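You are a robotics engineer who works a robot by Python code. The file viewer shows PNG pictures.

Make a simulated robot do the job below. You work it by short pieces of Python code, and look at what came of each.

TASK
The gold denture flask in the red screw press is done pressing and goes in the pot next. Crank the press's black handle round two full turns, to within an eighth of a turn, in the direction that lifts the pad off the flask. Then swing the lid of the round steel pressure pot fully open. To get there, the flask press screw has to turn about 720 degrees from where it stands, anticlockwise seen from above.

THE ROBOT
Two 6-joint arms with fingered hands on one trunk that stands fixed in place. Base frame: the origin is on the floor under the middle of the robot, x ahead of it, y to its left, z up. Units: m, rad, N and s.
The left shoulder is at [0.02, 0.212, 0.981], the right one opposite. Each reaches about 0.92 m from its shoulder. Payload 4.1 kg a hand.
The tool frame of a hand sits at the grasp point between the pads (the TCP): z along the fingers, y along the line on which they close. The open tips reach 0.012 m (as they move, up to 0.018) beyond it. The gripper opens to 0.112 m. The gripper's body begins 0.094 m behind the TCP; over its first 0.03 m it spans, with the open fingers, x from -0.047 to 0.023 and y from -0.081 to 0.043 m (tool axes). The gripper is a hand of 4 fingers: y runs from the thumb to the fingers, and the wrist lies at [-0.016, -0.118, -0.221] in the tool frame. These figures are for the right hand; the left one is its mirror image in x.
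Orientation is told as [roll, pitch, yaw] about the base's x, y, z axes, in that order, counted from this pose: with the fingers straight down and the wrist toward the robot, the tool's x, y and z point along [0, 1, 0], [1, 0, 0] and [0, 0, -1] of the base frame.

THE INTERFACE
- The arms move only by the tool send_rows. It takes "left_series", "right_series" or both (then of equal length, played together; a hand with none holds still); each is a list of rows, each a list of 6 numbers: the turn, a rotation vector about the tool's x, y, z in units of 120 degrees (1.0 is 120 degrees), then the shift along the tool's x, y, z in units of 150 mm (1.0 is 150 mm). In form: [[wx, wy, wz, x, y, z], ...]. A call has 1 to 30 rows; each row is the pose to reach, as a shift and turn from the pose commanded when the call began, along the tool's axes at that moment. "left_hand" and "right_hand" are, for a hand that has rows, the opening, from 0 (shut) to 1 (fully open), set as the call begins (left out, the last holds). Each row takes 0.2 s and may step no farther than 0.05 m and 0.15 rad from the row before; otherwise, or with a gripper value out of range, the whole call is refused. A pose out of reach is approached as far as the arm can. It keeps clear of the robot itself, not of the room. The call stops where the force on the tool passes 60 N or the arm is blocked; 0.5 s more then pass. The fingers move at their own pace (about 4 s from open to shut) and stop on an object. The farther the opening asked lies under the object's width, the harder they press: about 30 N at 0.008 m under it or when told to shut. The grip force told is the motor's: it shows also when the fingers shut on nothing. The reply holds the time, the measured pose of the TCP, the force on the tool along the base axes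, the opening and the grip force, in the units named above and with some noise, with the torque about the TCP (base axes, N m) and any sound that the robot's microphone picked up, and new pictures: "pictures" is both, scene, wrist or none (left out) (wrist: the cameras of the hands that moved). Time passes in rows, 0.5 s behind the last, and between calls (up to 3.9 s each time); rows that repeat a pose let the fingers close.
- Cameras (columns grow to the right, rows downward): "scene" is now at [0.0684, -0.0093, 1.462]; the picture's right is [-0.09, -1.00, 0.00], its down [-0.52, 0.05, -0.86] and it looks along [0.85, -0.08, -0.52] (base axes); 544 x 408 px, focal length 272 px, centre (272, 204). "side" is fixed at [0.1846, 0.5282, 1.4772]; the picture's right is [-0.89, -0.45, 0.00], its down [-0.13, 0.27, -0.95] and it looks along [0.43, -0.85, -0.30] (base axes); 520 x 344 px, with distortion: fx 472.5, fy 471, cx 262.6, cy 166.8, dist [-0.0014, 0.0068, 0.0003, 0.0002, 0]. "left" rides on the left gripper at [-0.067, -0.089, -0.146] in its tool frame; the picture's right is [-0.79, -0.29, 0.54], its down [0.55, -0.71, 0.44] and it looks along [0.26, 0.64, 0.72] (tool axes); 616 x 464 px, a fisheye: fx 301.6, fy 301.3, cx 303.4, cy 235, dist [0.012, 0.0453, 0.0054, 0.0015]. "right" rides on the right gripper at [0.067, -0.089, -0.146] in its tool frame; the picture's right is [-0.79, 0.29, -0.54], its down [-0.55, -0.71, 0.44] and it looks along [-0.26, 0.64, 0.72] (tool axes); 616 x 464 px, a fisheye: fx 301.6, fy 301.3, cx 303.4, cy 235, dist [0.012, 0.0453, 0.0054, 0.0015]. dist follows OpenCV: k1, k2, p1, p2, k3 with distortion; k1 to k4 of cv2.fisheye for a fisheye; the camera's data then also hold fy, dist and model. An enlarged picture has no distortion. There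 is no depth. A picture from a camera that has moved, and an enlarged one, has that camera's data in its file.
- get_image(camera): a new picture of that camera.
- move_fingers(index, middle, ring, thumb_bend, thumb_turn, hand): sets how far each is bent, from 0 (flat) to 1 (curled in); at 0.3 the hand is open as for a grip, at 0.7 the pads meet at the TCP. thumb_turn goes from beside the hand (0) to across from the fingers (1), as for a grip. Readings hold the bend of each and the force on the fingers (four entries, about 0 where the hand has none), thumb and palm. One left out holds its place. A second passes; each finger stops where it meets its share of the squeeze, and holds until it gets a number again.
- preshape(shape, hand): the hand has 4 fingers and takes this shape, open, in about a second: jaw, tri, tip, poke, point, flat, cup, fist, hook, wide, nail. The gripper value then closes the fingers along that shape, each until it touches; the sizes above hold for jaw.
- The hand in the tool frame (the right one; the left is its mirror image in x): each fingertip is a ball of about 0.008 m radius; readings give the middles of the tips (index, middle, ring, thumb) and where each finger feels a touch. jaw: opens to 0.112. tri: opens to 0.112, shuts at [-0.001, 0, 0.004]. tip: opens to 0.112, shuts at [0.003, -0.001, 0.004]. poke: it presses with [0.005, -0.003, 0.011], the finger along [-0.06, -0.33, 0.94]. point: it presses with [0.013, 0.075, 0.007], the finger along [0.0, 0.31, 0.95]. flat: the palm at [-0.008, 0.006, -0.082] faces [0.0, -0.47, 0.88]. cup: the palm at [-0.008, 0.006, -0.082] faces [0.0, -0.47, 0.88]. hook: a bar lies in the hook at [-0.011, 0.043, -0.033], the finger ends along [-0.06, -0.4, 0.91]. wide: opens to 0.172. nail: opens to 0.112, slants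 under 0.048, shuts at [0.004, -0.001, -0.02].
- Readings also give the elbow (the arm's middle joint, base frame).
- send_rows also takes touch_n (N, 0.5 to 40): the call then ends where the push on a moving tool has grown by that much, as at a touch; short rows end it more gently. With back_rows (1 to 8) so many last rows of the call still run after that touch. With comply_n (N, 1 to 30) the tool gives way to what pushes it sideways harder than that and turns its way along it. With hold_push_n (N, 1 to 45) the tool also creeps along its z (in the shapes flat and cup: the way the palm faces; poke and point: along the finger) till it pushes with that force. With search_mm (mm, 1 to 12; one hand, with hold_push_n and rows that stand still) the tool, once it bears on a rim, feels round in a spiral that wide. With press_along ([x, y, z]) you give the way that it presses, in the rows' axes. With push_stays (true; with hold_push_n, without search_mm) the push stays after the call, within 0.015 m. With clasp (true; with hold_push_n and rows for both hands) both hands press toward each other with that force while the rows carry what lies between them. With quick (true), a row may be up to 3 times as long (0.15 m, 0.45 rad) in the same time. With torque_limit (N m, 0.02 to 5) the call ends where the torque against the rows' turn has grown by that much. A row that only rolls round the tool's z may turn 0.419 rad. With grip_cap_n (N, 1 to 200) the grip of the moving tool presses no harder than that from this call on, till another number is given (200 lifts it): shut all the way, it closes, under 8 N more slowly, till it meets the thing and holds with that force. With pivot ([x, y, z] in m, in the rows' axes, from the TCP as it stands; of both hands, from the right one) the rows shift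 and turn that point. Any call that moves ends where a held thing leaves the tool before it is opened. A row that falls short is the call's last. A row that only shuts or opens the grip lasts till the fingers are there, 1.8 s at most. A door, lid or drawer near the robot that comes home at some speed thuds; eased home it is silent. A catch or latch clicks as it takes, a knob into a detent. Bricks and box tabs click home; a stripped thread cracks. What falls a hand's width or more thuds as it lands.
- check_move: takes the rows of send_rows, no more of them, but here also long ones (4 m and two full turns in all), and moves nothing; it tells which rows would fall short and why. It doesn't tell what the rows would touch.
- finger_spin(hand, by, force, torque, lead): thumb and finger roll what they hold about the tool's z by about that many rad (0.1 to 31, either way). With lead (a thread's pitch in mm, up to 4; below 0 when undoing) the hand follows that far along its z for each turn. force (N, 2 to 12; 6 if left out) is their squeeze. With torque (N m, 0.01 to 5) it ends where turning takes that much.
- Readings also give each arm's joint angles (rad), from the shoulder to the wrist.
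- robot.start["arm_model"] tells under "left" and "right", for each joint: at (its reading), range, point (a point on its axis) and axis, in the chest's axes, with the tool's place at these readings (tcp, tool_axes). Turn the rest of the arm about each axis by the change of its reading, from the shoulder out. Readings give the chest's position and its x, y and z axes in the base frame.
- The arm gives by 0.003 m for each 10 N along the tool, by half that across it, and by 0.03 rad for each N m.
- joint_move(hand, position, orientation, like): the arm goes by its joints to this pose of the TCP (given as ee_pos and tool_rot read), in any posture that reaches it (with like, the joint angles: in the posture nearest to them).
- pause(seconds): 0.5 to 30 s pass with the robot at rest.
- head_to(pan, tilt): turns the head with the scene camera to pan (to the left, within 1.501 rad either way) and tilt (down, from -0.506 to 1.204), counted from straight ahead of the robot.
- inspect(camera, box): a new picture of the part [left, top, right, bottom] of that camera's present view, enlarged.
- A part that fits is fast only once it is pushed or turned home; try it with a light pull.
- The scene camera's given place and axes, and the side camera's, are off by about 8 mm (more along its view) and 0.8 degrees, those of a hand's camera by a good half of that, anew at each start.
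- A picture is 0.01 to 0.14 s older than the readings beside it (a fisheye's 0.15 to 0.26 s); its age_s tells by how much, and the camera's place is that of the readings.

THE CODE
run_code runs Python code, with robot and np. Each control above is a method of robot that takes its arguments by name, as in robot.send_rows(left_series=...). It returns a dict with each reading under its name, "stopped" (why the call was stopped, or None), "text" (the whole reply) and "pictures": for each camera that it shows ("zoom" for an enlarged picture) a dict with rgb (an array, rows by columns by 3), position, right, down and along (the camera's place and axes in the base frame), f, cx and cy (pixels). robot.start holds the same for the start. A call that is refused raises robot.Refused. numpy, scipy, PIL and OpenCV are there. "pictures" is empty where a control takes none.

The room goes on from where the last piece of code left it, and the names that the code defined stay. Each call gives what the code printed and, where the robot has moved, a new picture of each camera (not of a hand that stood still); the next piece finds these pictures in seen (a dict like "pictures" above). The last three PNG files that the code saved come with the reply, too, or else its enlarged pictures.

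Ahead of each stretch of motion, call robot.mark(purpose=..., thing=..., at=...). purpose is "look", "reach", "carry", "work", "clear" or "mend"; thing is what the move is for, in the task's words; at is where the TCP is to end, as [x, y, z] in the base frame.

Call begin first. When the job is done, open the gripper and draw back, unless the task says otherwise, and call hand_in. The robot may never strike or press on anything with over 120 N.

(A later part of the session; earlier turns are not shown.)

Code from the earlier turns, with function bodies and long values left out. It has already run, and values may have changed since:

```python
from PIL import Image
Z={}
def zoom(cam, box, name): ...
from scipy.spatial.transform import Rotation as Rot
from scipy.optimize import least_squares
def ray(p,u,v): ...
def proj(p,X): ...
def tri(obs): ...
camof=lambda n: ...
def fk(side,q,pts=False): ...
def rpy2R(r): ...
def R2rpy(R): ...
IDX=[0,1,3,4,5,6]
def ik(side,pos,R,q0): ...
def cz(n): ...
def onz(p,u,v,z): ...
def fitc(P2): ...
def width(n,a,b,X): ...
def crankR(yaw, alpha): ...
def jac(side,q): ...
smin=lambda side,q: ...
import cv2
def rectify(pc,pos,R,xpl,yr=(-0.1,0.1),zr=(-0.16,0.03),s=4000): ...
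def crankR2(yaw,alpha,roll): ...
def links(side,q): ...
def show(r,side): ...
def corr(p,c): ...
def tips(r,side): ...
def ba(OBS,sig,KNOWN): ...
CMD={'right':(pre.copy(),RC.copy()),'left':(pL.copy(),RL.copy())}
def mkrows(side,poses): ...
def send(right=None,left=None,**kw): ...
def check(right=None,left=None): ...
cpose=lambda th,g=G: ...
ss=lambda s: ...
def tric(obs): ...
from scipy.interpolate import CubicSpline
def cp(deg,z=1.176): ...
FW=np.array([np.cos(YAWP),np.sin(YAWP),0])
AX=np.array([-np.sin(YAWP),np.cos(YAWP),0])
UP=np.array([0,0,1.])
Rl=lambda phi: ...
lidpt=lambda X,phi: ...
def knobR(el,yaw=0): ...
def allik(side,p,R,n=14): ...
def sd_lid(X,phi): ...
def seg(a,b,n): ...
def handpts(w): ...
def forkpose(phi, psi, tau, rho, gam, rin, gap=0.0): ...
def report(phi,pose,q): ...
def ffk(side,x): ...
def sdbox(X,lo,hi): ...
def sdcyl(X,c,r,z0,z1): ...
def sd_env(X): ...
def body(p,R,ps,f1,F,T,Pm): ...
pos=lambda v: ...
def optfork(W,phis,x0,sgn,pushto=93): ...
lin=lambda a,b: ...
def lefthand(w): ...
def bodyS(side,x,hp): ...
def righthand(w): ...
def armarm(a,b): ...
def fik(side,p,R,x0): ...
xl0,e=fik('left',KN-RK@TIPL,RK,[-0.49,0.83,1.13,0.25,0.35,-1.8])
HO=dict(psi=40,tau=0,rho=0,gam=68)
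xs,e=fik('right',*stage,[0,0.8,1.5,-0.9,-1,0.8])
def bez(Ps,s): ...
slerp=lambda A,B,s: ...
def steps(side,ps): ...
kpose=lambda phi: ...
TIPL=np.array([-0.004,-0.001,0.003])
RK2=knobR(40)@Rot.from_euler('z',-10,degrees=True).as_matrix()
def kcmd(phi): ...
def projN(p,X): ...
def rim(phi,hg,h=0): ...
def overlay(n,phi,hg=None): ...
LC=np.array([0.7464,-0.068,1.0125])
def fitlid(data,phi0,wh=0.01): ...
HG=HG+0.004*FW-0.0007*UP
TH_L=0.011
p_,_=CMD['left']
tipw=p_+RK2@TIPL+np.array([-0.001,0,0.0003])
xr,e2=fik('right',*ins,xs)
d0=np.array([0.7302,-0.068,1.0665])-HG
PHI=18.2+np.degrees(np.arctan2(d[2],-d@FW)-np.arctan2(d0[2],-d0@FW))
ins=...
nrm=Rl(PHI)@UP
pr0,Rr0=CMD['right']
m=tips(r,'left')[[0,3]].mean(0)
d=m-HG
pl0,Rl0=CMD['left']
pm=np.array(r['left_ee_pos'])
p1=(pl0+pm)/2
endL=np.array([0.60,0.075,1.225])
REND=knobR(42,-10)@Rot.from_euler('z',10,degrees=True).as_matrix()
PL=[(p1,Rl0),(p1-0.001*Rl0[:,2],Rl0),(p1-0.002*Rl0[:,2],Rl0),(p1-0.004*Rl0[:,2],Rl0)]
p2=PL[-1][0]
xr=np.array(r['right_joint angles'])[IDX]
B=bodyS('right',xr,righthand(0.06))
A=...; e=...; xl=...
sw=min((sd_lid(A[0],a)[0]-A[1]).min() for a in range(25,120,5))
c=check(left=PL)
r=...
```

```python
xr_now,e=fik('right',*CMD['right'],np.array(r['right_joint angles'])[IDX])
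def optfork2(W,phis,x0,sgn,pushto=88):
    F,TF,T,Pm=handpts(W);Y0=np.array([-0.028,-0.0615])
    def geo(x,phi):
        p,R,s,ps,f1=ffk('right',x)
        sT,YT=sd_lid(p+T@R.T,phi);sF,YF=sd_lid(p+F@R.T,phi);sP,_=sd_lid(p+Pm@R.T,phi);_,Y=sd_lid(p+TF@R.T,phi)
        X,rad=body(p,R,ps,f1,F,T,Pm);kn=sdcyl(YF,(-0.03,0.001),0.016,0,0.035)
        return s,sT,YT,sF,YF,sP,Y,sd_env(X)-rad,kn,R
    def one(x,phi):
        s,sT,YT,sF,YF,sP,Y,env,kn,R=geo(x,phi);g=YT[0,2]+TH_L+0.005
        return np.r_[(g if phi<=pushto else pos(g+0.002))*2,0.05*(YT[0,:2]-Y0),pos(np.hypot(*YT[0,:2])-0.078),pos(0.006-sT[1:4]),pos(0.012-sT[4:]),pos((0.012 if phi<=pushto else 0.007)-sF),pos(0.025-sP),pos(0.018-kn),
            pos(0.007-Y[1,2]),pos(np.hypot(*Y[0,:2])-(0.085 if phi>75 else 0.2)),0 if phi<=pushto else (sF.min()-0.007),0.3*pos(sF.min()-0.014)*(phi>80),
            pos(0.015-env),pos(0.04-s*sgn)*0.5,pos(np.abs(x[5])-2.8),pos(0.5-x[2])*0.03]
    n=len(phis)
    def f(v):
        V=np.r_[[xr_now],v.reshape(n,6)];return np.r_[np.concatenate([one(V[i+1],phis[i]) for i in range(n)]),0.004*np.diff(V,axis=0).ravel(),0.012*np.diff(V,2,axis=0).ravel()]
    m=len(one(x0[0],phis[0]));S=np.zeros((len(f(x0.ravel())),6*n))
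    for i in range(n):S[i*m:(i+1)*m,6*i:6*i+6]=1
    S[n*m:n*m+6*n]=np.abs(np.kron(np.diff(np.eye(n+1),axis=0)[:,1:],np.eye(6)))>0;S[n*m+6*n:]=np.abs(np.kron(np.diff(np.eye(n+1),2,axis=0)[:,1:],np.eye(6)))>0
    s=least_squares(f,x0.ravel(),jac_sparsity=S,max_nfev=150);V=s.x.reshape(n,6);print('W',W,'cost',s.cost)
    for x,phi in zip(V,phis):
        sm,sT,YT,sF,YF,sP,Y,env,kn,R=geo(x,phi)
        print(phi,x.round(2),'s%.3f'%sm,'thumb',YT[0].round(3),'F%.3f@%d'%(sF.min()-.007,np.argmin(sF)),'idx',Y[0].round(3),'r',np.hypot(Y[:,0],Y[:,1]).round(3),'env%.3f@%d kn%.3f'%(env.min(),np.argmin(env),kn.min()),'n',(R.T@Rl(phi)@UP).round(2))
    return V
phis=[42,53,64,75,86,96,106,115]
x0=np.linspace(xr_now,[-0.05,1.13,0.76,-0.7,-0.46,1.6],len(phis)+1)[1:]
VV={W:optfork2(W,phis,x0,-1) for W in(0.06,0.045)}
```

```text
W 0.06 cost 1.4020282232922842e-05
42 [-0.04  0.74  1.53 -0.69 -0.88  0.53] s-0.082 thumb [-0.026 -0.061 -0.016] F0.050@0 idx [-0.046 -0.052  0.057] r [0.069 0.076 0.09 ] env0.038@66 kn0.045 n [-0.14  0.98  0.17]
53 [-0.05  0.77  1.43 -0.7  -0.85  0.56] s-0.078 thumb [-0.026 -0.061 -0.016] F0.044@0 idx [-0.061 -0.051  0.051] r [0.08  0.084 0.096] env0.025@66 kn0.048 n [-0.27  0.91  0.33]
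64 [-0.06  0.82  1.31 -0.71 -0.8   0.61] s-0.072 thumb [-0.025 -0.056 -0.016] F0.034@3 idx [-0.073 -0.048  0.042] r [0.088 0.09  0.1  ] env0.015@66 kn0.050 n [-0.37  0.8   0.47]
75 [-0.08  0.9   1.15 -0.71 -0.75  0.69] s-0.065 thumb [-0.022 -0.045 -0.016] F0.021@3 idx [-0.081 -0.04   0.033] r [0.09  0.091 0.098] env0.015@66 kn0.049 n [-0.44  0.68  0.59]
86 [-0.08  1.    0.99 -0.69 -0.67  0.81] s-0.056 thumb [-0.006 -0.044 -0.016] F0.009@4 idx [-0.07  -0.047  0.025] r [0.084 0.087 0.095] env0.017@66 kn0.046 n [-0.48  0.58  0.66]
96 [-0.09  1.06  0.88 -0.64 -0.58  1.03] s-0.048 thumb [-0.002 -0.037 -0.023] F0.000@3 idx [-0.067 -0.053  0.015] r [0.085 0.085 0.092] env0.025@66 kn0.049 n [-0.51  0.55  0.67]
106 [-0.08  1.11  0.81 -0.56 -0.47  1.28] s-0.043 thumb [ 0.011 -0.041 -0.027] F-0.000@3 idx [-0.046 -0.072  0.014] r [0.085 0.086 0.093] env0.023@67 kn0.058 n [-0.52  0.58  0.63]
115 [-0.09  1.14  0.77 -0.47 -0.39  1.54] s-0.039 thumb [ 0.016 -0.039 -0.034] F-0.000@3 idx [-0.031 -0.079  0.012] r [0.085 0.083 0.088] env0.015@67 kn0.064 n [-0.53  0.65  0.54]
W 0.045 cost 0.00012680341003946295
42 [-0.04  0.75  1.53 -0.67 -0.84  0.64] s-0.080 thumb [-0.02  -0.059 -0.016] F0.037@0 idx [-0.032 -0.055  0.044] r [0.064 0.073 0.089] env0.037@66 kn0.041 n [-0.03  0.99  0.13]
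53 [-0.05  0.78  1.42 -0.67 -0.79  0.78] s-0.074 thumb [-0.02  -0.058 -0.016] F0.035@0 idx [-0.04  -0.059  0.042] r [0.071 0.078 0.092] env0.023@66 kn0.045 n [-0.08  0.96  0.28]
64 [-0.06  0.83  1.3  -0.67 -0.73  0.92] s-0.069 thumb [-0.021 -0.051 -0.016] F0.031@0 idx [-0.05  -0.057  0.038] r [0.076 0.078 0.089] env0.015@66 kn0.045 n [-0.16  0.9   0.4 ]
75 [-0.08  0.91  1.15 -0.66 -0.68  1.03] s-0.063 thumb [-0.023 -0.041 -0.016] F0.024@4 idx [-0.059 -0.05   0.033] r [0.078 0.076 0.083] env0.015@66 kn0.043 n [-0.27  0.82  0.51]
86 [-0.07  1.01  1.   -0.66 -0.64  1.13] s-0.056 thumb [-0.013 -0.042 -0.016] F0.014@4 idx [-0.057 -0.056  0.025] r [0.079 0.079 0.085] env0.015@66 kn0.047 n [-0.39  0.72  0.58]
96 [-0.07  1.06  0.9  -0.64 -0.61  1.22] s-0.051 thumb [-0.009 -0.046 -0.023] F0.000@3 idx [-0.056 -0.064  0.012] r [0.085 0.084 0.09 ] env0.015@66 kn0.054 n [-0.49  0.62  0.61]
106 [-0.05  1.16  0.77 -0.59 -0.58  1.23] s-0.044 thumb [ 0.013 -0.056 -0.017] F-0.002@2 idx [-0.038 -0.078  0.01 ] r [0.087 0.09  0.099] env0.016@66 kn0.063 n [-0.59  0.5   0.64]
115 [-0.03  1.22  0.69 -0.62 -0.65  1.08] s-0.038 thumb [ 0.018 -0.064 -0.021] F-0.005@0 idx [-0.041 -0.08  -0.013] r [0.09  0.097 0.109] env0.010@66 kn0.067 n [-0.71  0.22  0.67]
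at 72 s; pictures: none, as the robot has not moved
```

```python
XS=CubicSpline([31.2]+phis,np.r_[[xr_now],VV[0.06]],bc_type='natural')
def fpose(phi):
    p_,R_=ffk('right',XS(phi))[:2];return p_,Rot.from_matrix(R_).as_matrix()
PR=[fpose(a) for a in [32.5,35,38,42,46,50,54,58,62,66,70,73.5,77,80,82]]
c=check(right=PR+[fpose(a) for a in range(86,116,4)]);print(steps('right',PR))
def phi_thumb(r):
    d=tips(r,'right')[3]-HG;a=np.arctan2(d[2],-d@FW);rr=np.hypot(d[2],d@FW)
    return np.degrees(a-np.arcsin((LC[2]-0.0145-HG[2])/rr))
if 'every row is in reach' in c['text']:
    robot.mark(purpose='work',thing="the lid of the pressure pot",at=list(fpose(105)[0]))
    r=send(right=PR);ph=phi_thumb(r);print(ph,sd_lid(tips(r,'right'),ph)[1])
    zoom('scene',[215,120,395,255],'s_l2');overlay('s_l2',ph)
```

```text
every row is in reach
right fingertips at the last pose, as now bent (base frame): [[0.918, -0.156, 1.118], [0.922, -0.159, 1.099], [0.923, -0.165, 1.078], [0.861, -0.111, 1.094]]
(np.float64(0.009828980136324775), 0.02764420112983876)
{'stopped': None, 'time_s': 76.0, 'ee_pos': [0.839, -0.1253, 1.1538], 'tool_rot': [0.955, -1.04, -0.294], 'contact_force': [-5.8, 0.0, 1.6], 'torque': [0.02, 0.2, 0.07], 'gripper_width': 0.0588, 'grip_force': 0.0, 'shape': 'jaw', 'bend': [0.49, 0.49, 0.49, 0.5, 0.99], 'finger forces': [0.0, 0.0, 0.0, 0.0, 5.1, 0.0], 'fingertips': [[0.0091, 0.0371, 0.0041], [-0.0115, 0.0372, 0.0043], [-0.0322, 0.0389, 0.0], [0.0016, -0.0374, 0.003]], 'touch': [None, None, None, [-0.0022, -0.036, 0.0105]], 'joint angles': [-0.073, 0.953, 0.0, 1.056, -0.714, -0.71, 0.77], 'elbow': [0.3439, -0.2546, 1.1641], "right joints allow a turn about the tool's z of": [0.524, -0.524]}
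cmd [ 0.8429 -0.1234  1.1479] [ 0.9439 -1.0374 -0.2924]
["right joints allow a turn about the tool's z of: [0.524, -0.524]"]
80.18533960163123 [[-0.0786 -0.0454  0.0297]
 [-0.069  -0.0608  0.0393]
 [-0.0625 -0.0794  0.0472]
 [-0.0182 -0.0448 -0.0145]]
s_l2 {'position': array([ 0.0682, -0.0093,  1.462 ]), 'right': array([-0.0939, -0.9956,  0.    ]), 'down': array([-0.5153,  0.0486, -0.8556]), 'along': array([ 0.8519, -0.0804, -0.5176]), 'f': 822.4, 'cx': 172.3, 'cy': 253.9, 'age_s': 0.043, 'rgb': (408, 544, 3)}
at 76 s; pictures: scene, right, side, s_l2.png, o_s_l2.png
```

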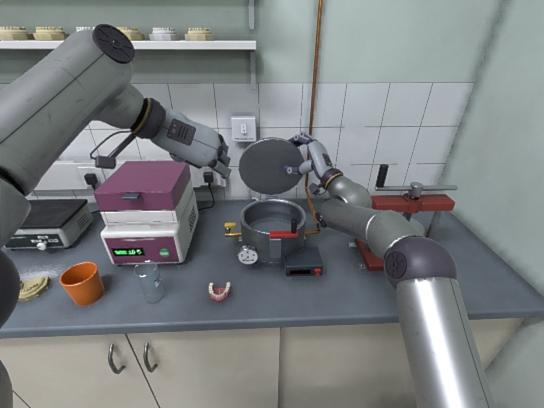

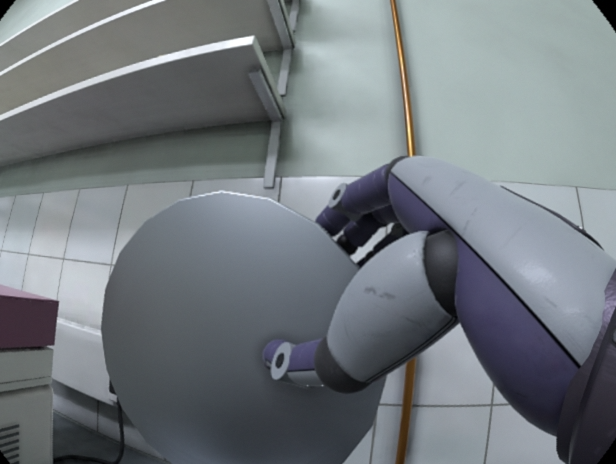

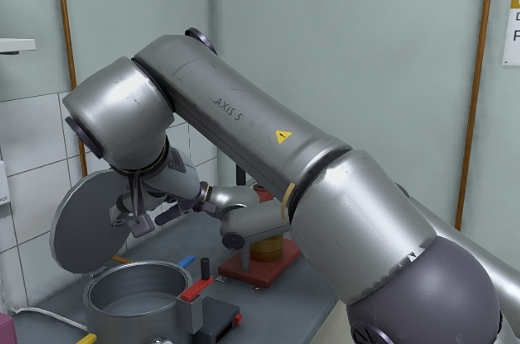

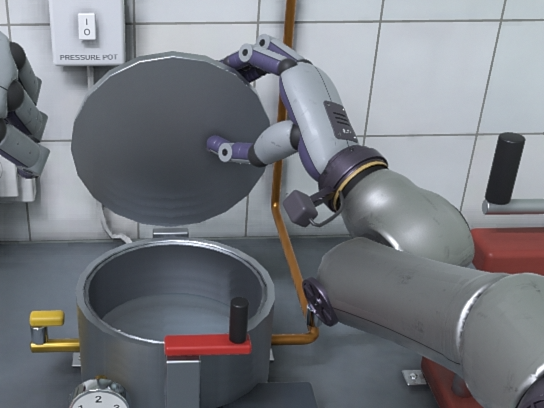

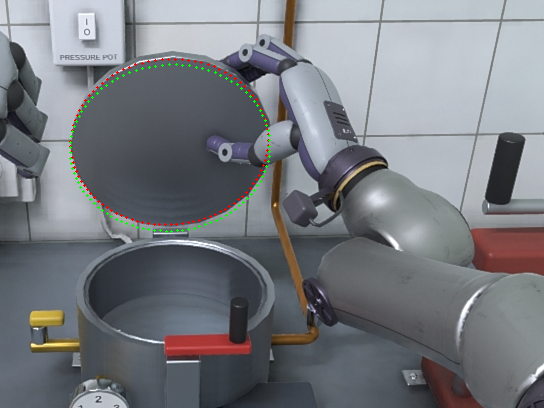

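```python
r80=r
zoom('side',[40,155,200,290],'d_l2')
zoom('right',[80,150,420,464],'r_l2')
zoom('left',[230,170,450,390],'l_l2')
```

```text
d_l2 {'position': array([0.1846, 0.5282, 1.4772]), 'right': array([-0.8934, -0.4493,  0.    ]), 'down': array([-0.1348,  0.268 , -0.9539]), 'along': array([ 0.4286, -0.8522, -0.3   ]), 'f': 1209.9, 'cx': 625.1, 'cy': 30.2, 'age_s': 0.042, 'rgb': (347, 520, 3)}
r_l2 {'position': array([ 0.658 , -0.1539,  1.1471]), 'right': array([ 0.1543, -0.9849,  0.079 ]), 'down': array([ 0.2467, -0.0391, -0.9683]), 'along': array([0.9568, 0.1689, 0.237 ]), 'f': 391.4, 'cx': 423.1, 'cy': 158.7, 'age_s': 0.238, 'rgb': (616, 616, 3)}
l_l2 {'position': array([0.482 , 0.2025, 1.2879]), 'right': array([ 0.0073,  0.4309, -0.9023]), 'down': array([0.8829, 0.4209, 0.2081]), 'along': array([ 0.4696, -0.7982, -0.3774]), 'f': 729.5, 'cx': 197.3, 'cy': 172.8, 'age_s': 0.199, 'rgb': (616, 616, 3)}
at 76 s; pictures: d_l2.png, r_l2.png, l_l2.png
```

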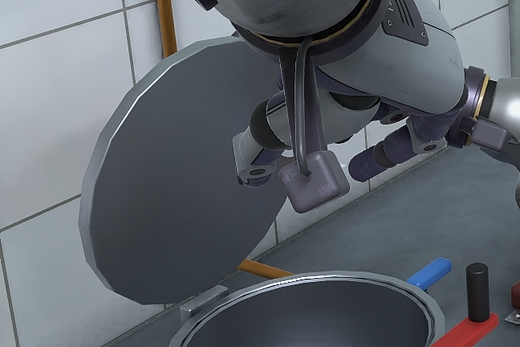

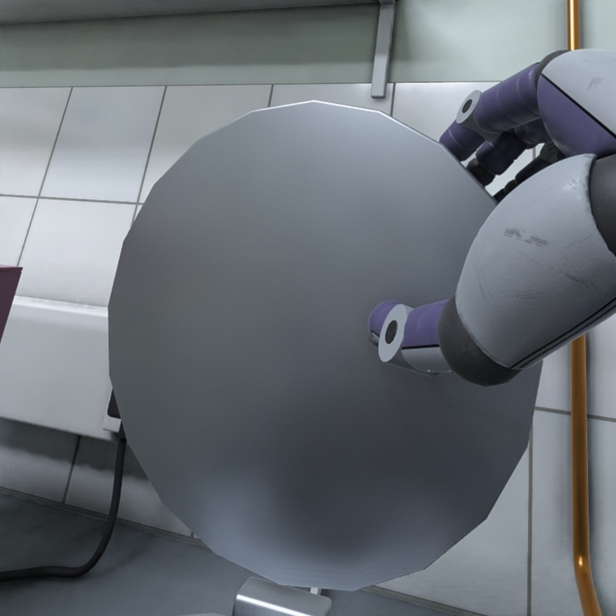

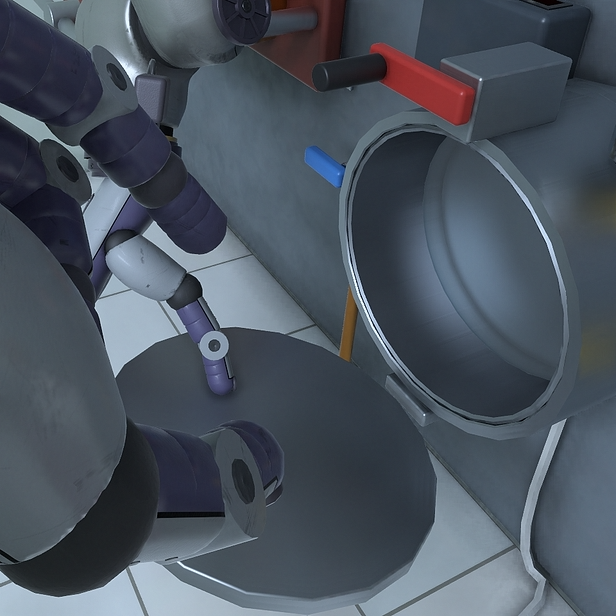

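```python
D=[('r_l2',-0.011,[(314,101),(252,112),(197,140),(153,184),(122,242),(107,307),(109,379),(127,446),(165,506),(215,553),(281,584),(352,590),(424,569),(486,517),(528,443)]),
('l_l2',-0.011,[(150,343),(232,326),(300,338),(355,361),(405,410),(432,460),(434,515),(405,562),(355,591),(295,598),(225,582)]),
('d_l2',-0.011,[(95,265),(88,228),(95,183),(113,134),(140,94),(172,64),(113,292),(143,304),(180,300),(218,283),(255,250)]),
('d_l2',0,[(79,225),(83,175),(103,125),(130,89),(163,60),(198,41),(230,36)])]
x=fitlid(D,80);HG=HG+FW*x[1]+UP*x[2];PHI=x[0];print(HG,phi_thumb(r80),sd_lid(tips(r80,'right'),PHI)[1])
for n in['r_l2','l_l2','d_l2']:overlay(n,PHI)
```

```text
[80.703   0.0044  0.0027] 12.96722156288656
[ 0.8547 -0.0725  1.0065] 79.14615107357696 [[-0.0726 -0.0456  0.0259]
 [-0.063  -0.0611  0.0357]
 [-0.0566 -0.0796  0.0436]
 [-0.0117 -0.045  -0.0177]]
at 76 s; pictures: o_r_l2.png, o_l_l2.png, o_d_l2.png
```

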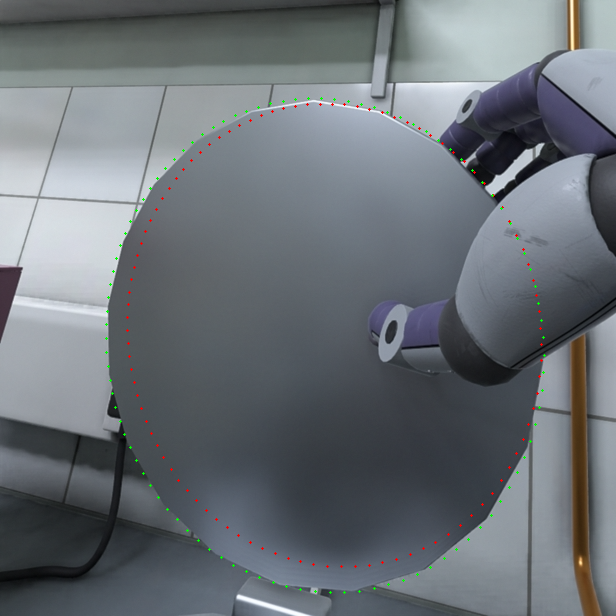

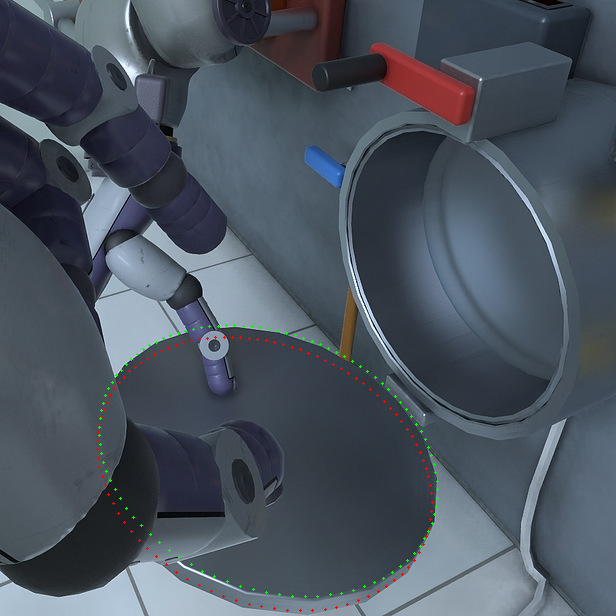

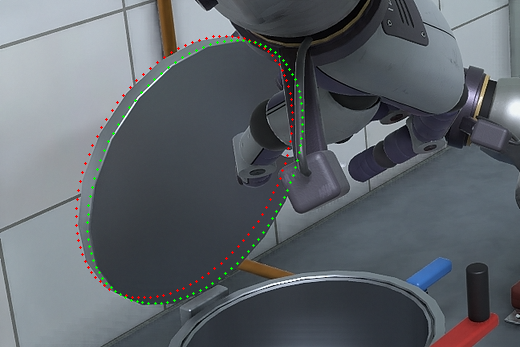

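```python
xr_now=np.array(r80['right_joint angles'])[IDX]
xr_now,e=fik('right',np.array(r80['right_ee_pos']),rpy2R(r80['right_tool_rot']),xr_now)
def optpush(W,phis,x0,sgn=-1):
    HP=[handpts(0.06+(W-0.06)*min(1,(ph-PHI)/20)) for ph in phis];Y0=np.array([-0.012,-0.045])
    def geo(x,i):
        F,TF,T,Pm=HP[i];phi=phis[i]
        p,R,s,ps,f1=ffk('right',x)
        sT,YT=sd_lid(p+T@R.T,phi);sF,YF=sd_lid(p+F@R.T,phi);sP,_=sd_lid(p+Pm@R.T,phi);_,Y=sd_lid(p+TF@R.T,phi)
        X,rad=body(p,R,ps,f1,F,T,Pm);kn=sdcyl(YF,(-0.03,0.001),0.016,0,0.035)
        return s,sT,YT,sF,YF,sP,Y,sd_env(X)-rad,kn,R
    def one(x,i):
        s,sT,YT,sF,YF,sP,Y,env,kn,R=geo(x,i);g=YT[0,2]+0.0175
        return np.r_[g*2,0.04*(YT[0,:2]-Y0),pos(np.hypot(*YT[0,:2])-0.078),pos(0.006-sT[1:4]),pos(0.012-sT[4:]),pos(0.015-sF),pos(0.025-sP),pos(0.018-kn),
            pos(0.015-env),pos(0.04-s*sgn)*0.5,pos(np.abs(x[5])-2.8),pos(0.5-x[2])*0.03]
    n=len(phis)
    def f(v):
        V=np.r_[[xr_now],v.reshape(n,6)];return np.r_[np.concatenate([one(V[i+1],i) for i in range(n)]),0.004*np.diff(V,axis=0).ravel(),0.012*np.diff(V,2,axis=0).ravel()]
    s=least_squares(f,x0.ravel(),max_nfev=60);V=s.x.reshape(n,6);print('W',W,'cost',s.cost)
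    for i,x in enumerate(V):
        sm,sT,YT,sF,YF,sP,Y,env,kn,R=geo(x,i)
        print(phis[i],x.round(2),'s%.3f'%sm,'thumb',YT[0].round(3),'F%.3f@%d'%(sF.min()-.007,np.argmin(sF)),'idx',Y[0].round(3),'r',np.hypot(Y[:,0],Y[:,1]).round(3),'env%.3f@%d'%(env.min(),np.argmin(env)),'n',(R.T@Rl(phis[i])@UP).round(2))
    return V
phis2=[88,95,102,109,116,123]
x0=np.linspace(xr_now,[-0.05,1.2,0.7,-0.7,-0.46,1.6],len(phis2)+1)[1:]
V2={W:optpush(W,phis2,x0) for W in(0.06,0.085)}
```

```text
W 0.06 cost 4.19503541052636e-06
88 [-0.09  1.    0.96 -0.61 -0.64  0.85] s-0.056 thumb [-0.013 -0.043 -0.017] F0.011@2 idx [-0.077 -0.053  0.023] r [0.094 0.094 0.101] env0.023@66 n [-0.47  0.57  0.68]
95 [-0.11  1.06  0.84 -0.51 -0.57  0.93] s-0.051 thumb [-0.013 -0.044 -0.017] F0.009@1 idx [-0.078 -0.064  0.019] r [0.101 0.101 0.106] env0.022@67 n [-0.48  0.51  0.71]
102 [-0.11  1.12  0.73 -0.4  -0.51  1.  ] s-0.046 thumb [-0.008 -0.048 -0.018] F0.008@1 idx [-0.071 -0.079  0.015] r [0.106 0.106 0.112] env0.017@67 n [-0.52  0.47  0.71]
109 [-0.11  1.18  0.65 -0.29 -0.44  1.05] s-0.042 thumb [ 0.001 -0.056 -0.018] F0.008@0 idx [-0.058 -0.094  0.012] r [0.111 0.112 0.118] env0.015@67 n [-0.57  0.44  0.7 ]
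116 [-0.11  1.22  0.59 -0.18 -0.39  1.09] s-0.040 thumb [ 0.013 -0.062 -0.018] F0.010@0 idx [-0.042 -0.107  0.011] r [0.115 0.117 0.123] env0.015@67 n [-0.62  0.43  0.66]
123 [-0.1   1.24  0.54 -0.06 -0.34  1.12] s-0.040 thumb [ 0.023 -0.071 -0.018] F0.018@0 idx [-0.028 -0.121  0.011] r [0.124 0.125 0.131] env0.015@67 n [-0.67  0.44  0.6 ]
W 0.085 cost 5.1704755876708174e-06
88 [-0.09  1.01  0.94 -0.62 -0.66  0.8 ] s-0.055 thumb [-0.013 -0.042 -0.017] F0.014@2 idx [-0.088 -0.051  0.024] r [0.102 0.102 0.108] env0.023@66 n [-0.48  0.53  0.7 ]
95 [-0.1   1.08  0.81 -0.52 -0.61  0.83] s-0.050 thumb [-0.012 -0.045 -0.017] F0.018@0 idx [-0.096 -0.066  0.02 ] r [0.116 0.117 0.122] env0.023@67 n [-0.51  0.43  0.74]
102 [-0.11  1.14  0.7  -0.42 -0.55  0.85] s-0.044 thumb [-0.002 -0.05  -0.018] F0.020@0 idx [-0.092 -0.084  0.015] r [0.124 0.126 0.132] env0.019@67 n [-0.54  0.36  0.76]
109 [-0.11  1.19  0.62 -0.3  -0.5   0.87] s-0.041 thumb [ 0.009 -0.054 -0.018] F0.018@0 idx [-0.078 -0.098  0.009] r [0.125 0.128 0.135] env0.016@67 n [-0.59  0.3   0.75]
116 [-0.1   1.23  0.58 -0.19 -0.45  0.89] s-0.040 thumb [ 0.022 -0.059 -0.018] F0.019@0 idx [-0.061 -0.112  0.006] r [0.127 0.131 0.139] env0.015@67 n [-0.64  0.28  0.72]
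123 [-0.1   1.24  0.55 -0.09 -0.4   0.9 ] s-0.040 thumb [ 0.032 -0.067 -0.018] F0.027@0 idx [-0.046 -0.128  0.004] r [0.136 0.14  0.148] env0.015@67 n [-0.69  0.26  0.67]
at 76 s; pictures: none, as the robot has not moved
```

```python
XS=CubicSpline([PHI]+phis2,np.r_[[xr_now],V2[0.06]],bc_type='natural')
off0=CMD['right'][0]-np.array(r80['right_ee_pos'])
def pcmd(a):
    p_,R_=fpose(a);w=max(0,1-(a-PHI)/14);return p_+w*off0+(1-w)*0.002*(Rl(a)@UP),R_
PR=[pcmd(a) for a in np.arange(83,121.1,2)]
c=check(right=PR)
def phi_thumb(r):
    d=tips(r,'right')[3]-HG;a=np.arctan2(d[2],-d@FW);rr=np.hypot(d[2],d@FW)
    return np.degrees(a-np.arcsin((LC[2]-0.0177-HG[2])/rr))
if 'every row is in reach' in c['text']:
    robot.mark(purpose='work',thing="the lid of the pressure pot",at=list(fpose(105)[0]))
    r=send(right=PR,touch_n=6);ph=phi_thumb(r);print(ph,sd_lid(tips(r,'right'),ph)[1])
    zoom('side',[0,150,180,290],'d_l3');overlay('d_l3',ph)
    zoom('scene',[215,110,395,245],'s_l3');overlay('s_l3',ph)
```

```text
every row is in reach
right fingertips at the last pose, as now bent (base frame): [[0.934, -0.195, 1.114], [0.939, -0.199, 1.095], [0.94, -0.205, 1.075], [0.888, -0.142, 1.088]]
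{'stopped': "stopped in row 12 (right hand): the force on the tool changed by as much as was asked; the commanded pose now lies on the row's line, as far along as the tool got", 'time_s': 79.1, 'ee_pos': [0.8823, -0.1428, 1.1549], 'tool_rot': [1.422, -0.656, -0.725], 'contact_force': [-6.5, 1.3, 1.2], 'torque': [0.06, 0.22, 0.14], 'gripper_width': 0.0592, 'grip_force': 0.0, 'shape': 'jaw', 'bend': [0.49, 0.49, 0.49, 0.5, 1.0], 'finger forces': [0.1, 0.0, 0.0, 0.1, 6.1, 0.1], 'fingertips': [[0.0091, 0.0371, 0.0041], [-0.0115, 0.0372, 0.0043], [-0.0322, 0.0389, 0.0], [0.0016, -0.0381, 0.003]], 'touch': [None, None, None, [-0.0051, -0.0414, 0.0111]], 'joint angles': [-0.108, 1.103, 0.0, 0.754, -0.433, -0.51, 1.028], 'elbow': [0.3674, -0.2229, 1.1191], "right joints allow a turn about the tool's z of": [0.349, -0.349]}
cmd [ 0.8823 -0.1428  1.1549] [ 1.422 -0.656 -0.725]
["right joints allow a turn about the tool's z of: [0.349, -0.349]", "stopped in row 12 (right hand): the force on the tool changed by as much as was asked; the commanded pose now lies on the row's line, as far along as the tool got"]
99.1798373819618 [[-0.0787 -0.077   0.0177]
 [-0.0645 -0.0877  0.0281]
 [-0.0515 -0.1024  0.0361]
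 [-0.0193 -0.0463 -0.0177]]
d_l3 {'position': array([0.1846, 0.5282, 1.4772]), 'right': array([-0.8934, -0.4493,  0.    ]), 'down': array([-0.1348,  0.268 , -0.9539]), 'along': array([ 0.4286, -0.8522, -0.3   ]), 'f': 1166.4, 'cx': 662.2, 'cy': 41.6, 'age_s': 0.052, 'rgb': (347, 520, 3)}
s_l3 {'position': array([ 0.0681, -0.0092,  1.462 ]), 'right': array([-0.0939, -0.9956,  0.    ]), 'down': array([-0.5152,  0.0486, -0.8557]), 'along': array([ 0.8519, -0.0804, -0.5175]), 'f': 822.4, 'cx': 172.3, 'cy': 284.1, 'age_s': 0.02, 'rgb': (408, 544, 3)}
at 79 s; pictures: scene, right, side, o_d_l3.png, s_l3.png, o_s_l3.png
```

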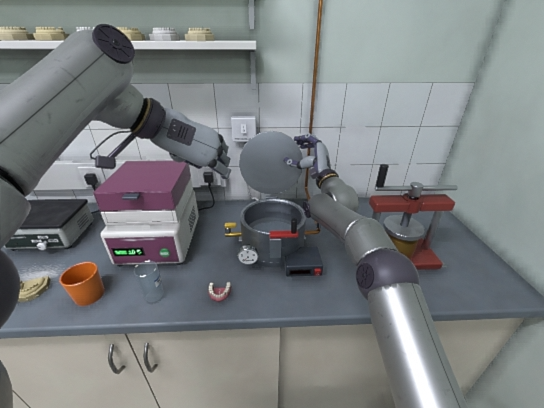

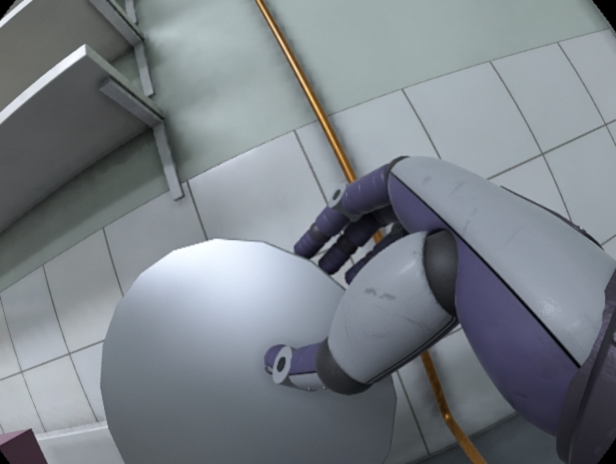

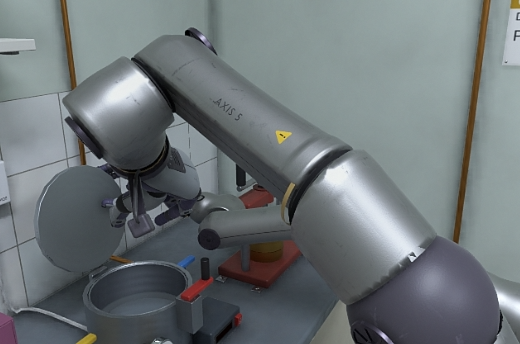

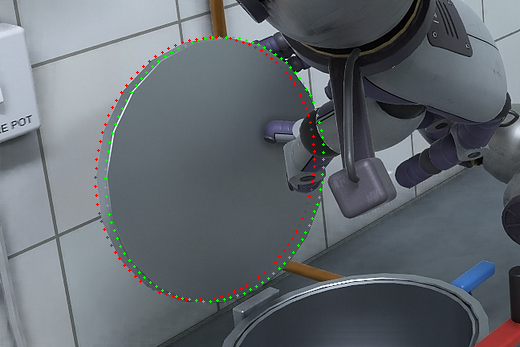

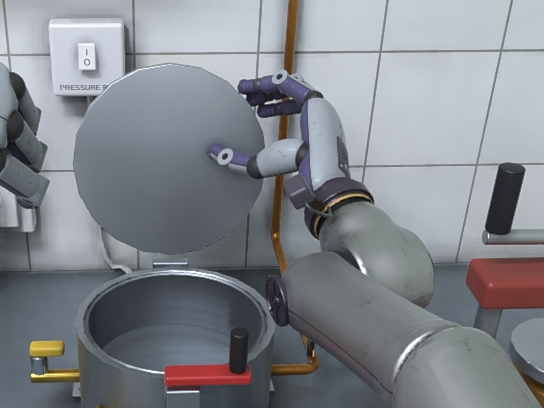

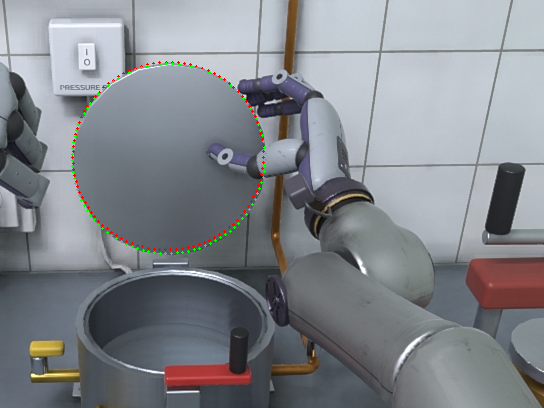

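```python
pr0,Rr0=CMD['right'];nrm=Rl(100)@UP
r=send(right=[(pr0+nrm*d,Rr0) for d in(0.003,0.006)],touch_n=8);print(phi_thumb(r))
zoom('side',[0,150,180,290],'d_l4')
a=np.array(Z['d_l3']['rgb']).astype(float).mean(2);b=np.array(Z['d_l4']['rgb']).astype(float).mean(2)
print(cv2.phaseCorrelate(a[30:200,85:200],b[30:200,85:200]))
Image.fromarray(np.stack([a,b,b],2).astype(np.uint8)).resize((1040,694)).save('diff.png')
```

```text
{'stopped': "stopped in row 2 (right hand): the force on the tool changed by as much as was asked; the commanded pose now lies on the row's line, as far along as the tool got", 'time_s': 80.2, 'ee_pos': [0.8826, -0.1463, 1.1582], 'tool_rot': [1.421, -0.649, -0.713], 'contact_force': [-9.0, 0.7, 1.5], 'torque': [0.02, 0.29, 0.2], 'gripper_width': 0.0597, 'grip_force': 0.1, 'shape': 'jaw', 'bend': [0.49, 0.49, 0.49, 0.49, 1.0], 'finger forces': [0.0, 0.0, 0.1, 0.0, 8.3, 0.0], 'fingertips': [[0.0091, 0.0371, 0.0041], [-0.0115, 0.0372, 0.0043], [-0.0322, 0.0389, 0.0], [-0.0018, -0.0393, 0.003]], 'touch': [None, None, None, [-0.0081, -0.0402, 0.012]], 'joint angles': [-0.103, 1.105, 0.0, 0.735, -0.478, -0.492, 1.08], 'elbow': [0.3665, -0.2238, 1.1178], "right joints allow a turn about the tool's z of": [0.349, -0.175]}
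cmd [ 0.8826 -0.1463  1.1582] [ 1.421 -0.649 -0.713]
["right joints allow a turn about the tool's z of: [0.349, -0.175]", "stopped in row 2 (right hand): the force on the tool changed by as much as was asked; the commanded pose now lies on the row's line, as far along as the tool got"]
99.43733983775714
d_l4 {'position': array([0.1846, 0.5282, 1.4772]), 'right': array([-0.8934, -0.4493,  0.    ]), 'down': array([-0.1348,  0.268 , -0.9539]), 'along': array([ 0.4286, -0.8522, -0.3   ]), 'f': 1166.4, 'cx': 662.2, 'cy': 41.6, 'age_s': 0.05, 'rgb': (347, 520, 3)}
((0.0017250763467160368, -0.015167045378703392), 1.0029276858390657)
at 80 s; pictures: scene, right, side, d_l4.png, diff.png
```

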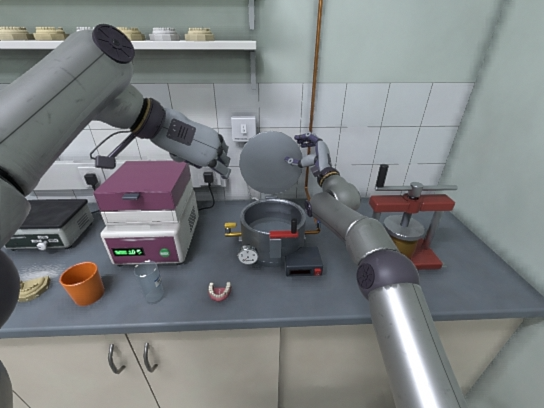

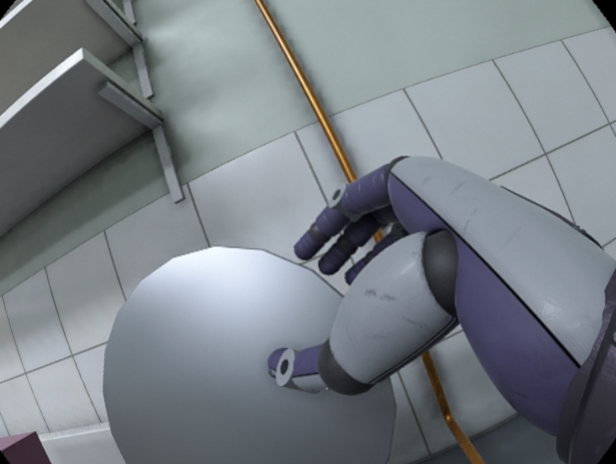

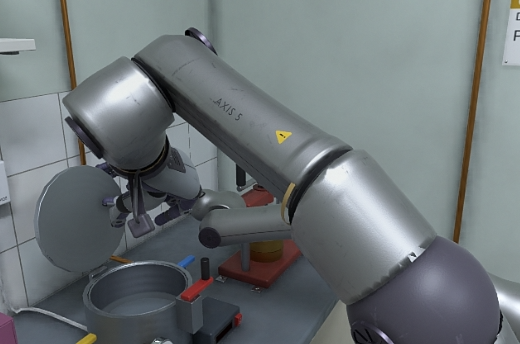

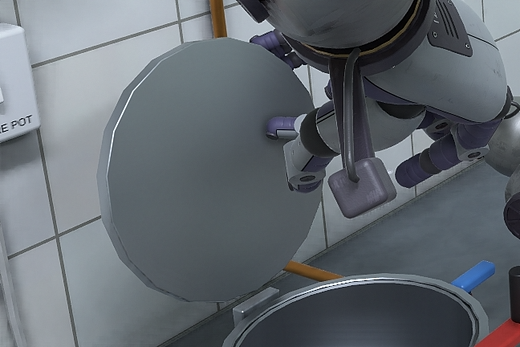

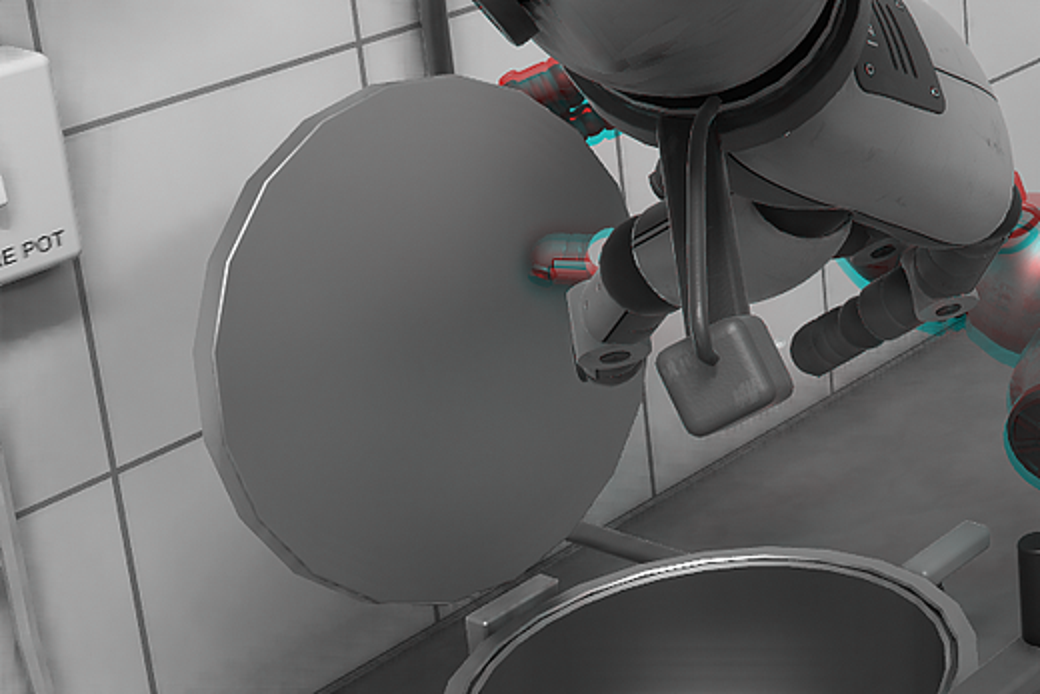

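```python
pr0,Rr0=CMD['right'];endR=np.array([0.73,-0.15,1.27])
REND=Rot.from_rotvec(-AX*np.radians(12)).as_matrix()@Rr0
PR=[(bez([pr0,pr0+np.array([-0.018,-0.018,0.028]),pr0+np.array([-0.08,-0.012,0.08]),endR],s),slerp(Rr0,REND,s)) for s in ss(np.linspace(0,1,14)[1:])]
xr=np.array(r['right_joint angles'])[IDX];A=bodyS('left',np.array(r['left_joint angles'])[IDX],lefthand(0.047));M=[]
for i,ps in enumerate(PR):
    xr,e=fik('right',*ps,xr);B=bodyS('right',xr,righthand(min(0.1,0.06+0.004*i)));sl=sd_lid(B[0],100)[0]-B[1]
    M.append([-e,abs(ffk('right',xr)[2]),armarm(A,B),sl[:39].min(),(sd_env(B[0])-B[1]).min(),sl[39:].min()])
M=np.array(M);print(M);c=check(right=PR)
if 'every row is in reach' in c['text'] and (M.min(0)[:5]>[-1e-4,0.03,0.03,0.005,0.012]).all():
    robot.mark(purpose='clear',thing="the lid of the pressure pot",at=list(endR))
    r=send(right=PR,right_hand=0.9)
    zoom('side',[0,150,180,290],'d_l5')
    b=np.array(Z['d_l5']['rgb']).astype(float).mean(2)
    Image.fromarray(np.stack([a,b,b],2).astype(np.uint8)).resize((1040,694)).save('diff.png')
```

```text
[[-0.      0.0433  0.2096  0.011   0.0266  0.0009]
 [-0.      0.0457  0.21    0.0142  0.0243  0.0053]
 [-0.      0.05    0.2096  0.0201  0.0214  0.0125]
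 [-0.      0.0559  0.2076  0.0275  0.0186  0.0232]
 [-0.      0.063   0.204   0.0374  0.017   0.0376]
 [-0.      0.0703  0.1992  0.0487  0.0192  0.0556]
 [-0.      0.0772  0.1923  0.0629  0.027   0.0763]
 [-0.      0.0832  0.1851  0.0808  0.0397  0.0983]
 [-0.      0.0881  0.1778  0.1     0.0549  0.1202]
 [-0.      0.0918  0.1725  0.1181  0.0698  0.1401]
 [-0.      0.0944  0.1692  0.1332  0.0824  0.1563]
 [-0.      0.0959  0.1676  0.1428  0.0904  0.1666]
 [-0.      0.0965  0.1672  0.1463  0.0928  0.1704]]
every row is in reach
right fingertips at the last pose, as now bent (base frame): [[0.747, -0.159, 1.299], [0.758, -0.17, 1.286], [0.765, -0.184, 1.271], [0.717, -0.126, 1.236]]
{'stopped': None, 'time_s': 83.3, 'ee_pos': [0.7312, -0.1472, 1.2652], 'tool_rot': [1.61, -0.808, -0.845], 'contact_force': [-0.1, 0.1, -0.2], 'torque': [-0.02, -0.01, -0.01], 'gripper_width': 0.1007, 'grip_force': 0.0, 'shape': 'jaw', 'bend': [0.34, 0.34, 0.34, 0.34, 0.98], 'finger forces': [0.0, 0.0, 0.1, 0.0, 0.0, 0.0], 'fingertips': [[0.011, 0.058, 0.0041], [-0.0108, 0.0583, 0.0038], [-0.0336, 0.0577, 0.0], [-0.0003, -0.0592, 0.0026]], 'joint angles': [-0.18, 0.588, 0.0, 1.553, -0.269, -0.953, 0.77], 'elbow': [0.2524, -0.2673, 1.2662], "right joints allow a turn about the tool's z of": [0.698, -1.571]}
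cmd [ 0.73 -0.15  1.27] [ 1.6087 -0.8051 -0.8383]
["right joints allow a turn about the tool's z of: [0.698, -1.571]"]
d_l5 {'position': array([0.1846, 0.5282, 1.4772]), 'right': array([-0.8934, -0.4493,  0.    ]), 'down': array([-0.1348,  0.268 , -0.9539]), 'along': array([ 0.4286, -0.8522, -0.3   ]), 'f': 1166.4, 'cx': 662.2, 'cy': 41.6, 'age_s': 0.034, 'rgb': (347, 520, 3)}
at 83 s; pictures: scene, right, side, d_l5.png, diff.png
```

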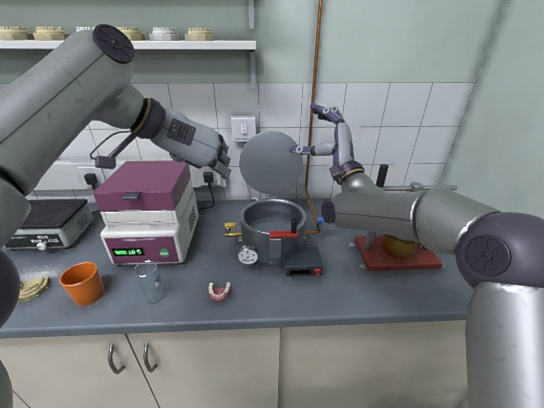

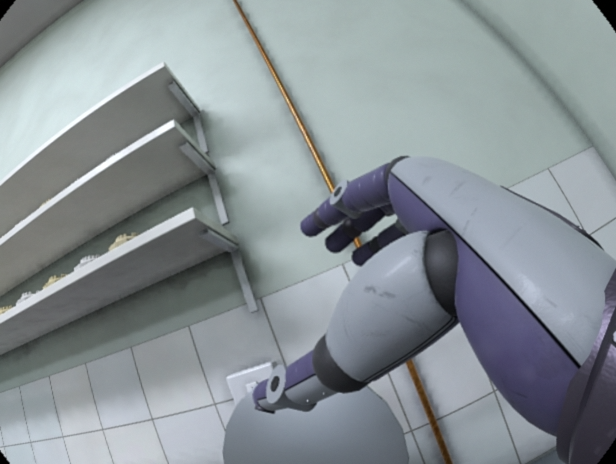

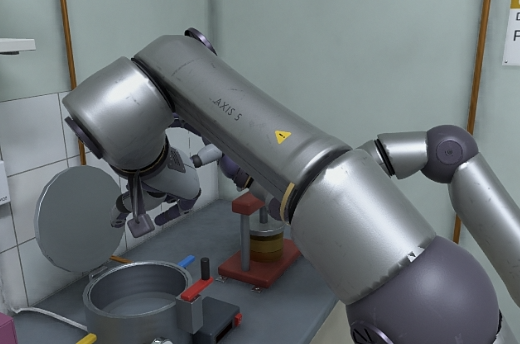

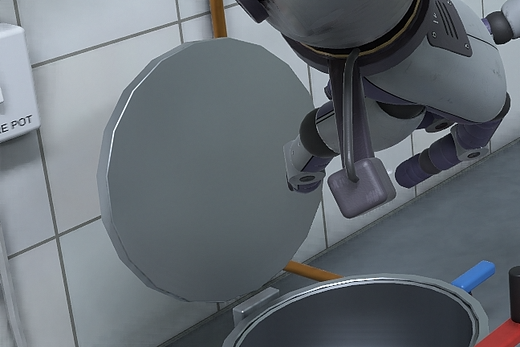

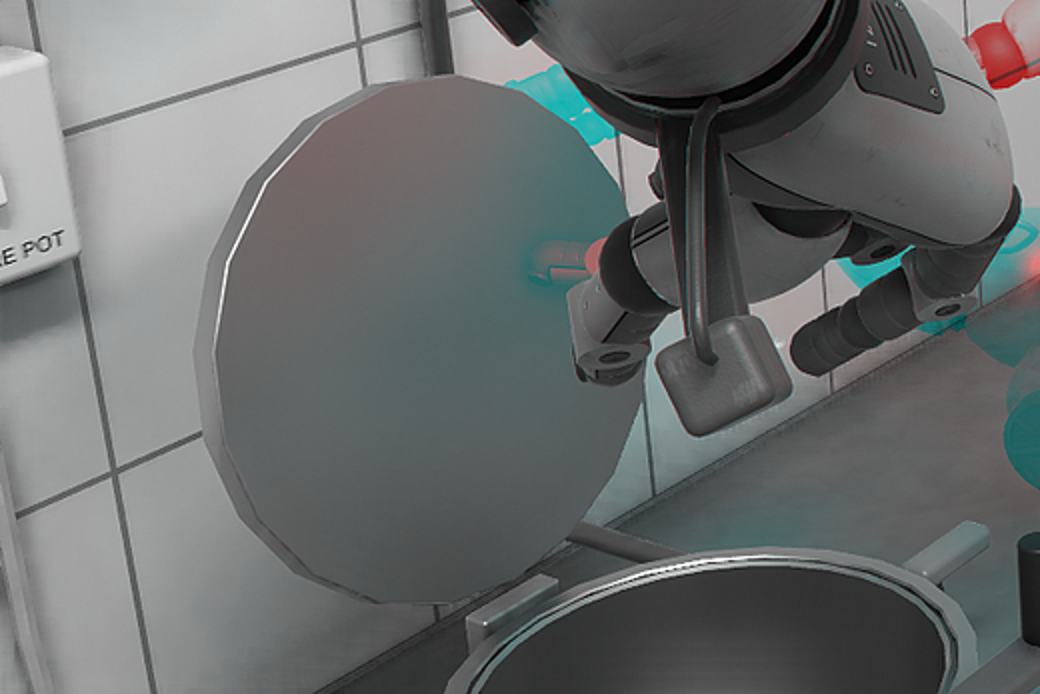

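```python
for old,box,new in[('s_press2',[365,155,465,225],'s_pe'),('s_pot',[210,180,350,290],'s_pote')]:
    zoom('scene',box,new)
ims=[np.hstack([np.array(Z[o]['rgb']),np.array(Z[n]['rgb'])]) for o,n in[('s_press2','s_pe'),('s_pot','s_pote')]]
zoom('side',[200,145,320,300],'d_pe')
Image.fromarray(np.vstack(ims).astype(np.uint8)).save('cmp.png')
```

```text
s_pe {'position': array([ 0.0684, -0.0093,  1.462 ]), 'right': array([-0.094 , -0.9956,  0.    ]), 'down': array([-0.5154,  0.0487, -0.8556]), 'along': array([ 0.8518, -0.0804, -0.5177]), 'f': 1480.3, 'cx': -505.9, 'cy': 280.2, 'age_s': 0.035, 'rgb': (408, 544, 3)}
s_pote {'position': array([ 0.0684, -0.0093,  1.462 ]), 'right': array([-0.094 , -0.9956,  0.    ]), 'down': array([-0.5154,  0.0487, -0.8556]), 'along': array([ 0.8518, -0.0804, -0.5177]), 'f': 1009.3, 'cx': 242.3, 'cy': 89.0, 'age_s': 0.035, 'rgb': (408, 544, 3)}
d_pe {'position': array([0.1846, 0.5282, 1.4772]), 'right': array([-0.8934, -0.4493,  0.    ]), 'down': array([-0.1348,  0.268 , -0.9539]), 'along': array([ 0.4286, -0.8522, -0.3   ]), 'f': 1053.9, 'cx': 265.7, 'cy': 48.7, 'age_s': 0.034, 'rgb': (347, 520, 3)}
at 83 s; pictures: s_pote.png, d_pe.png, cmp.png
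```

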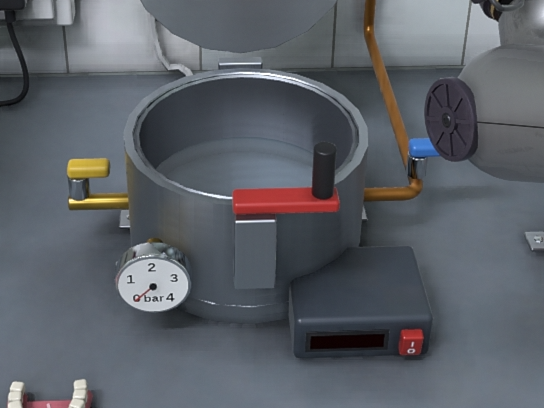

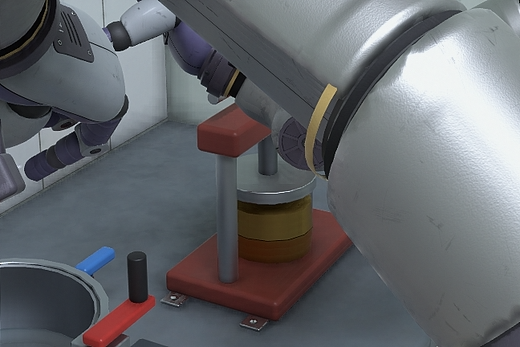

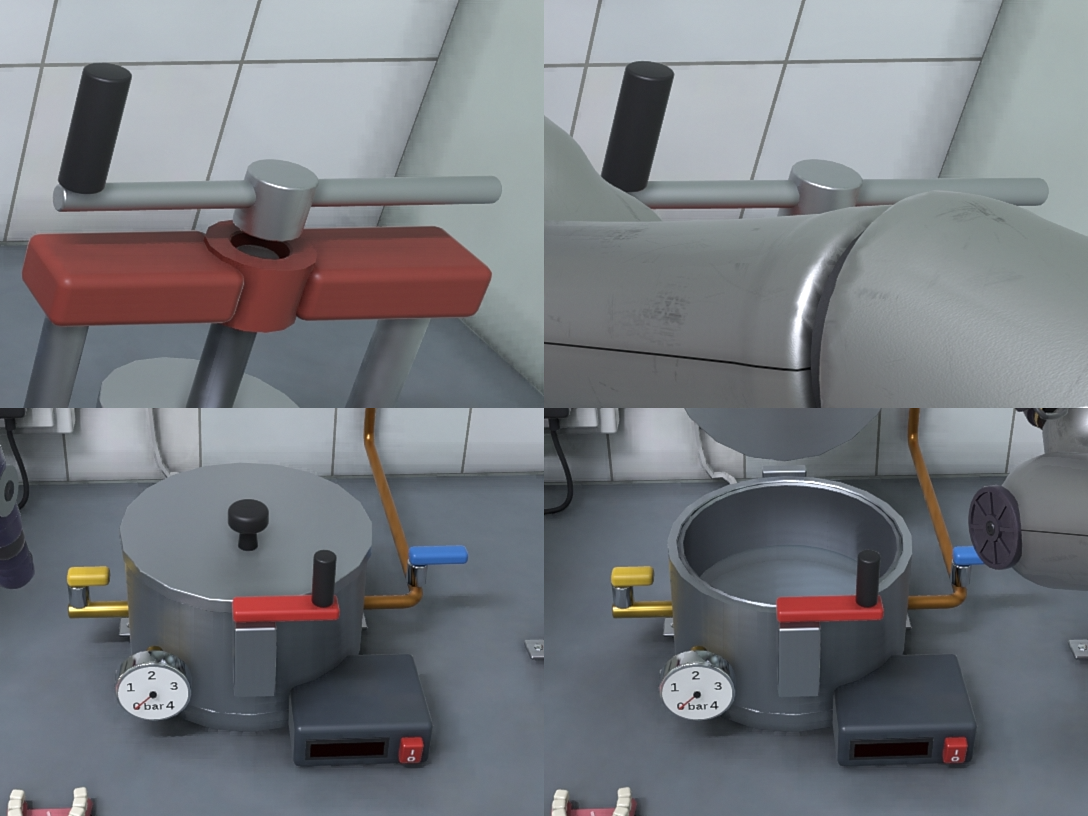

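Request:
hand_in()

```text
Handed in.
```

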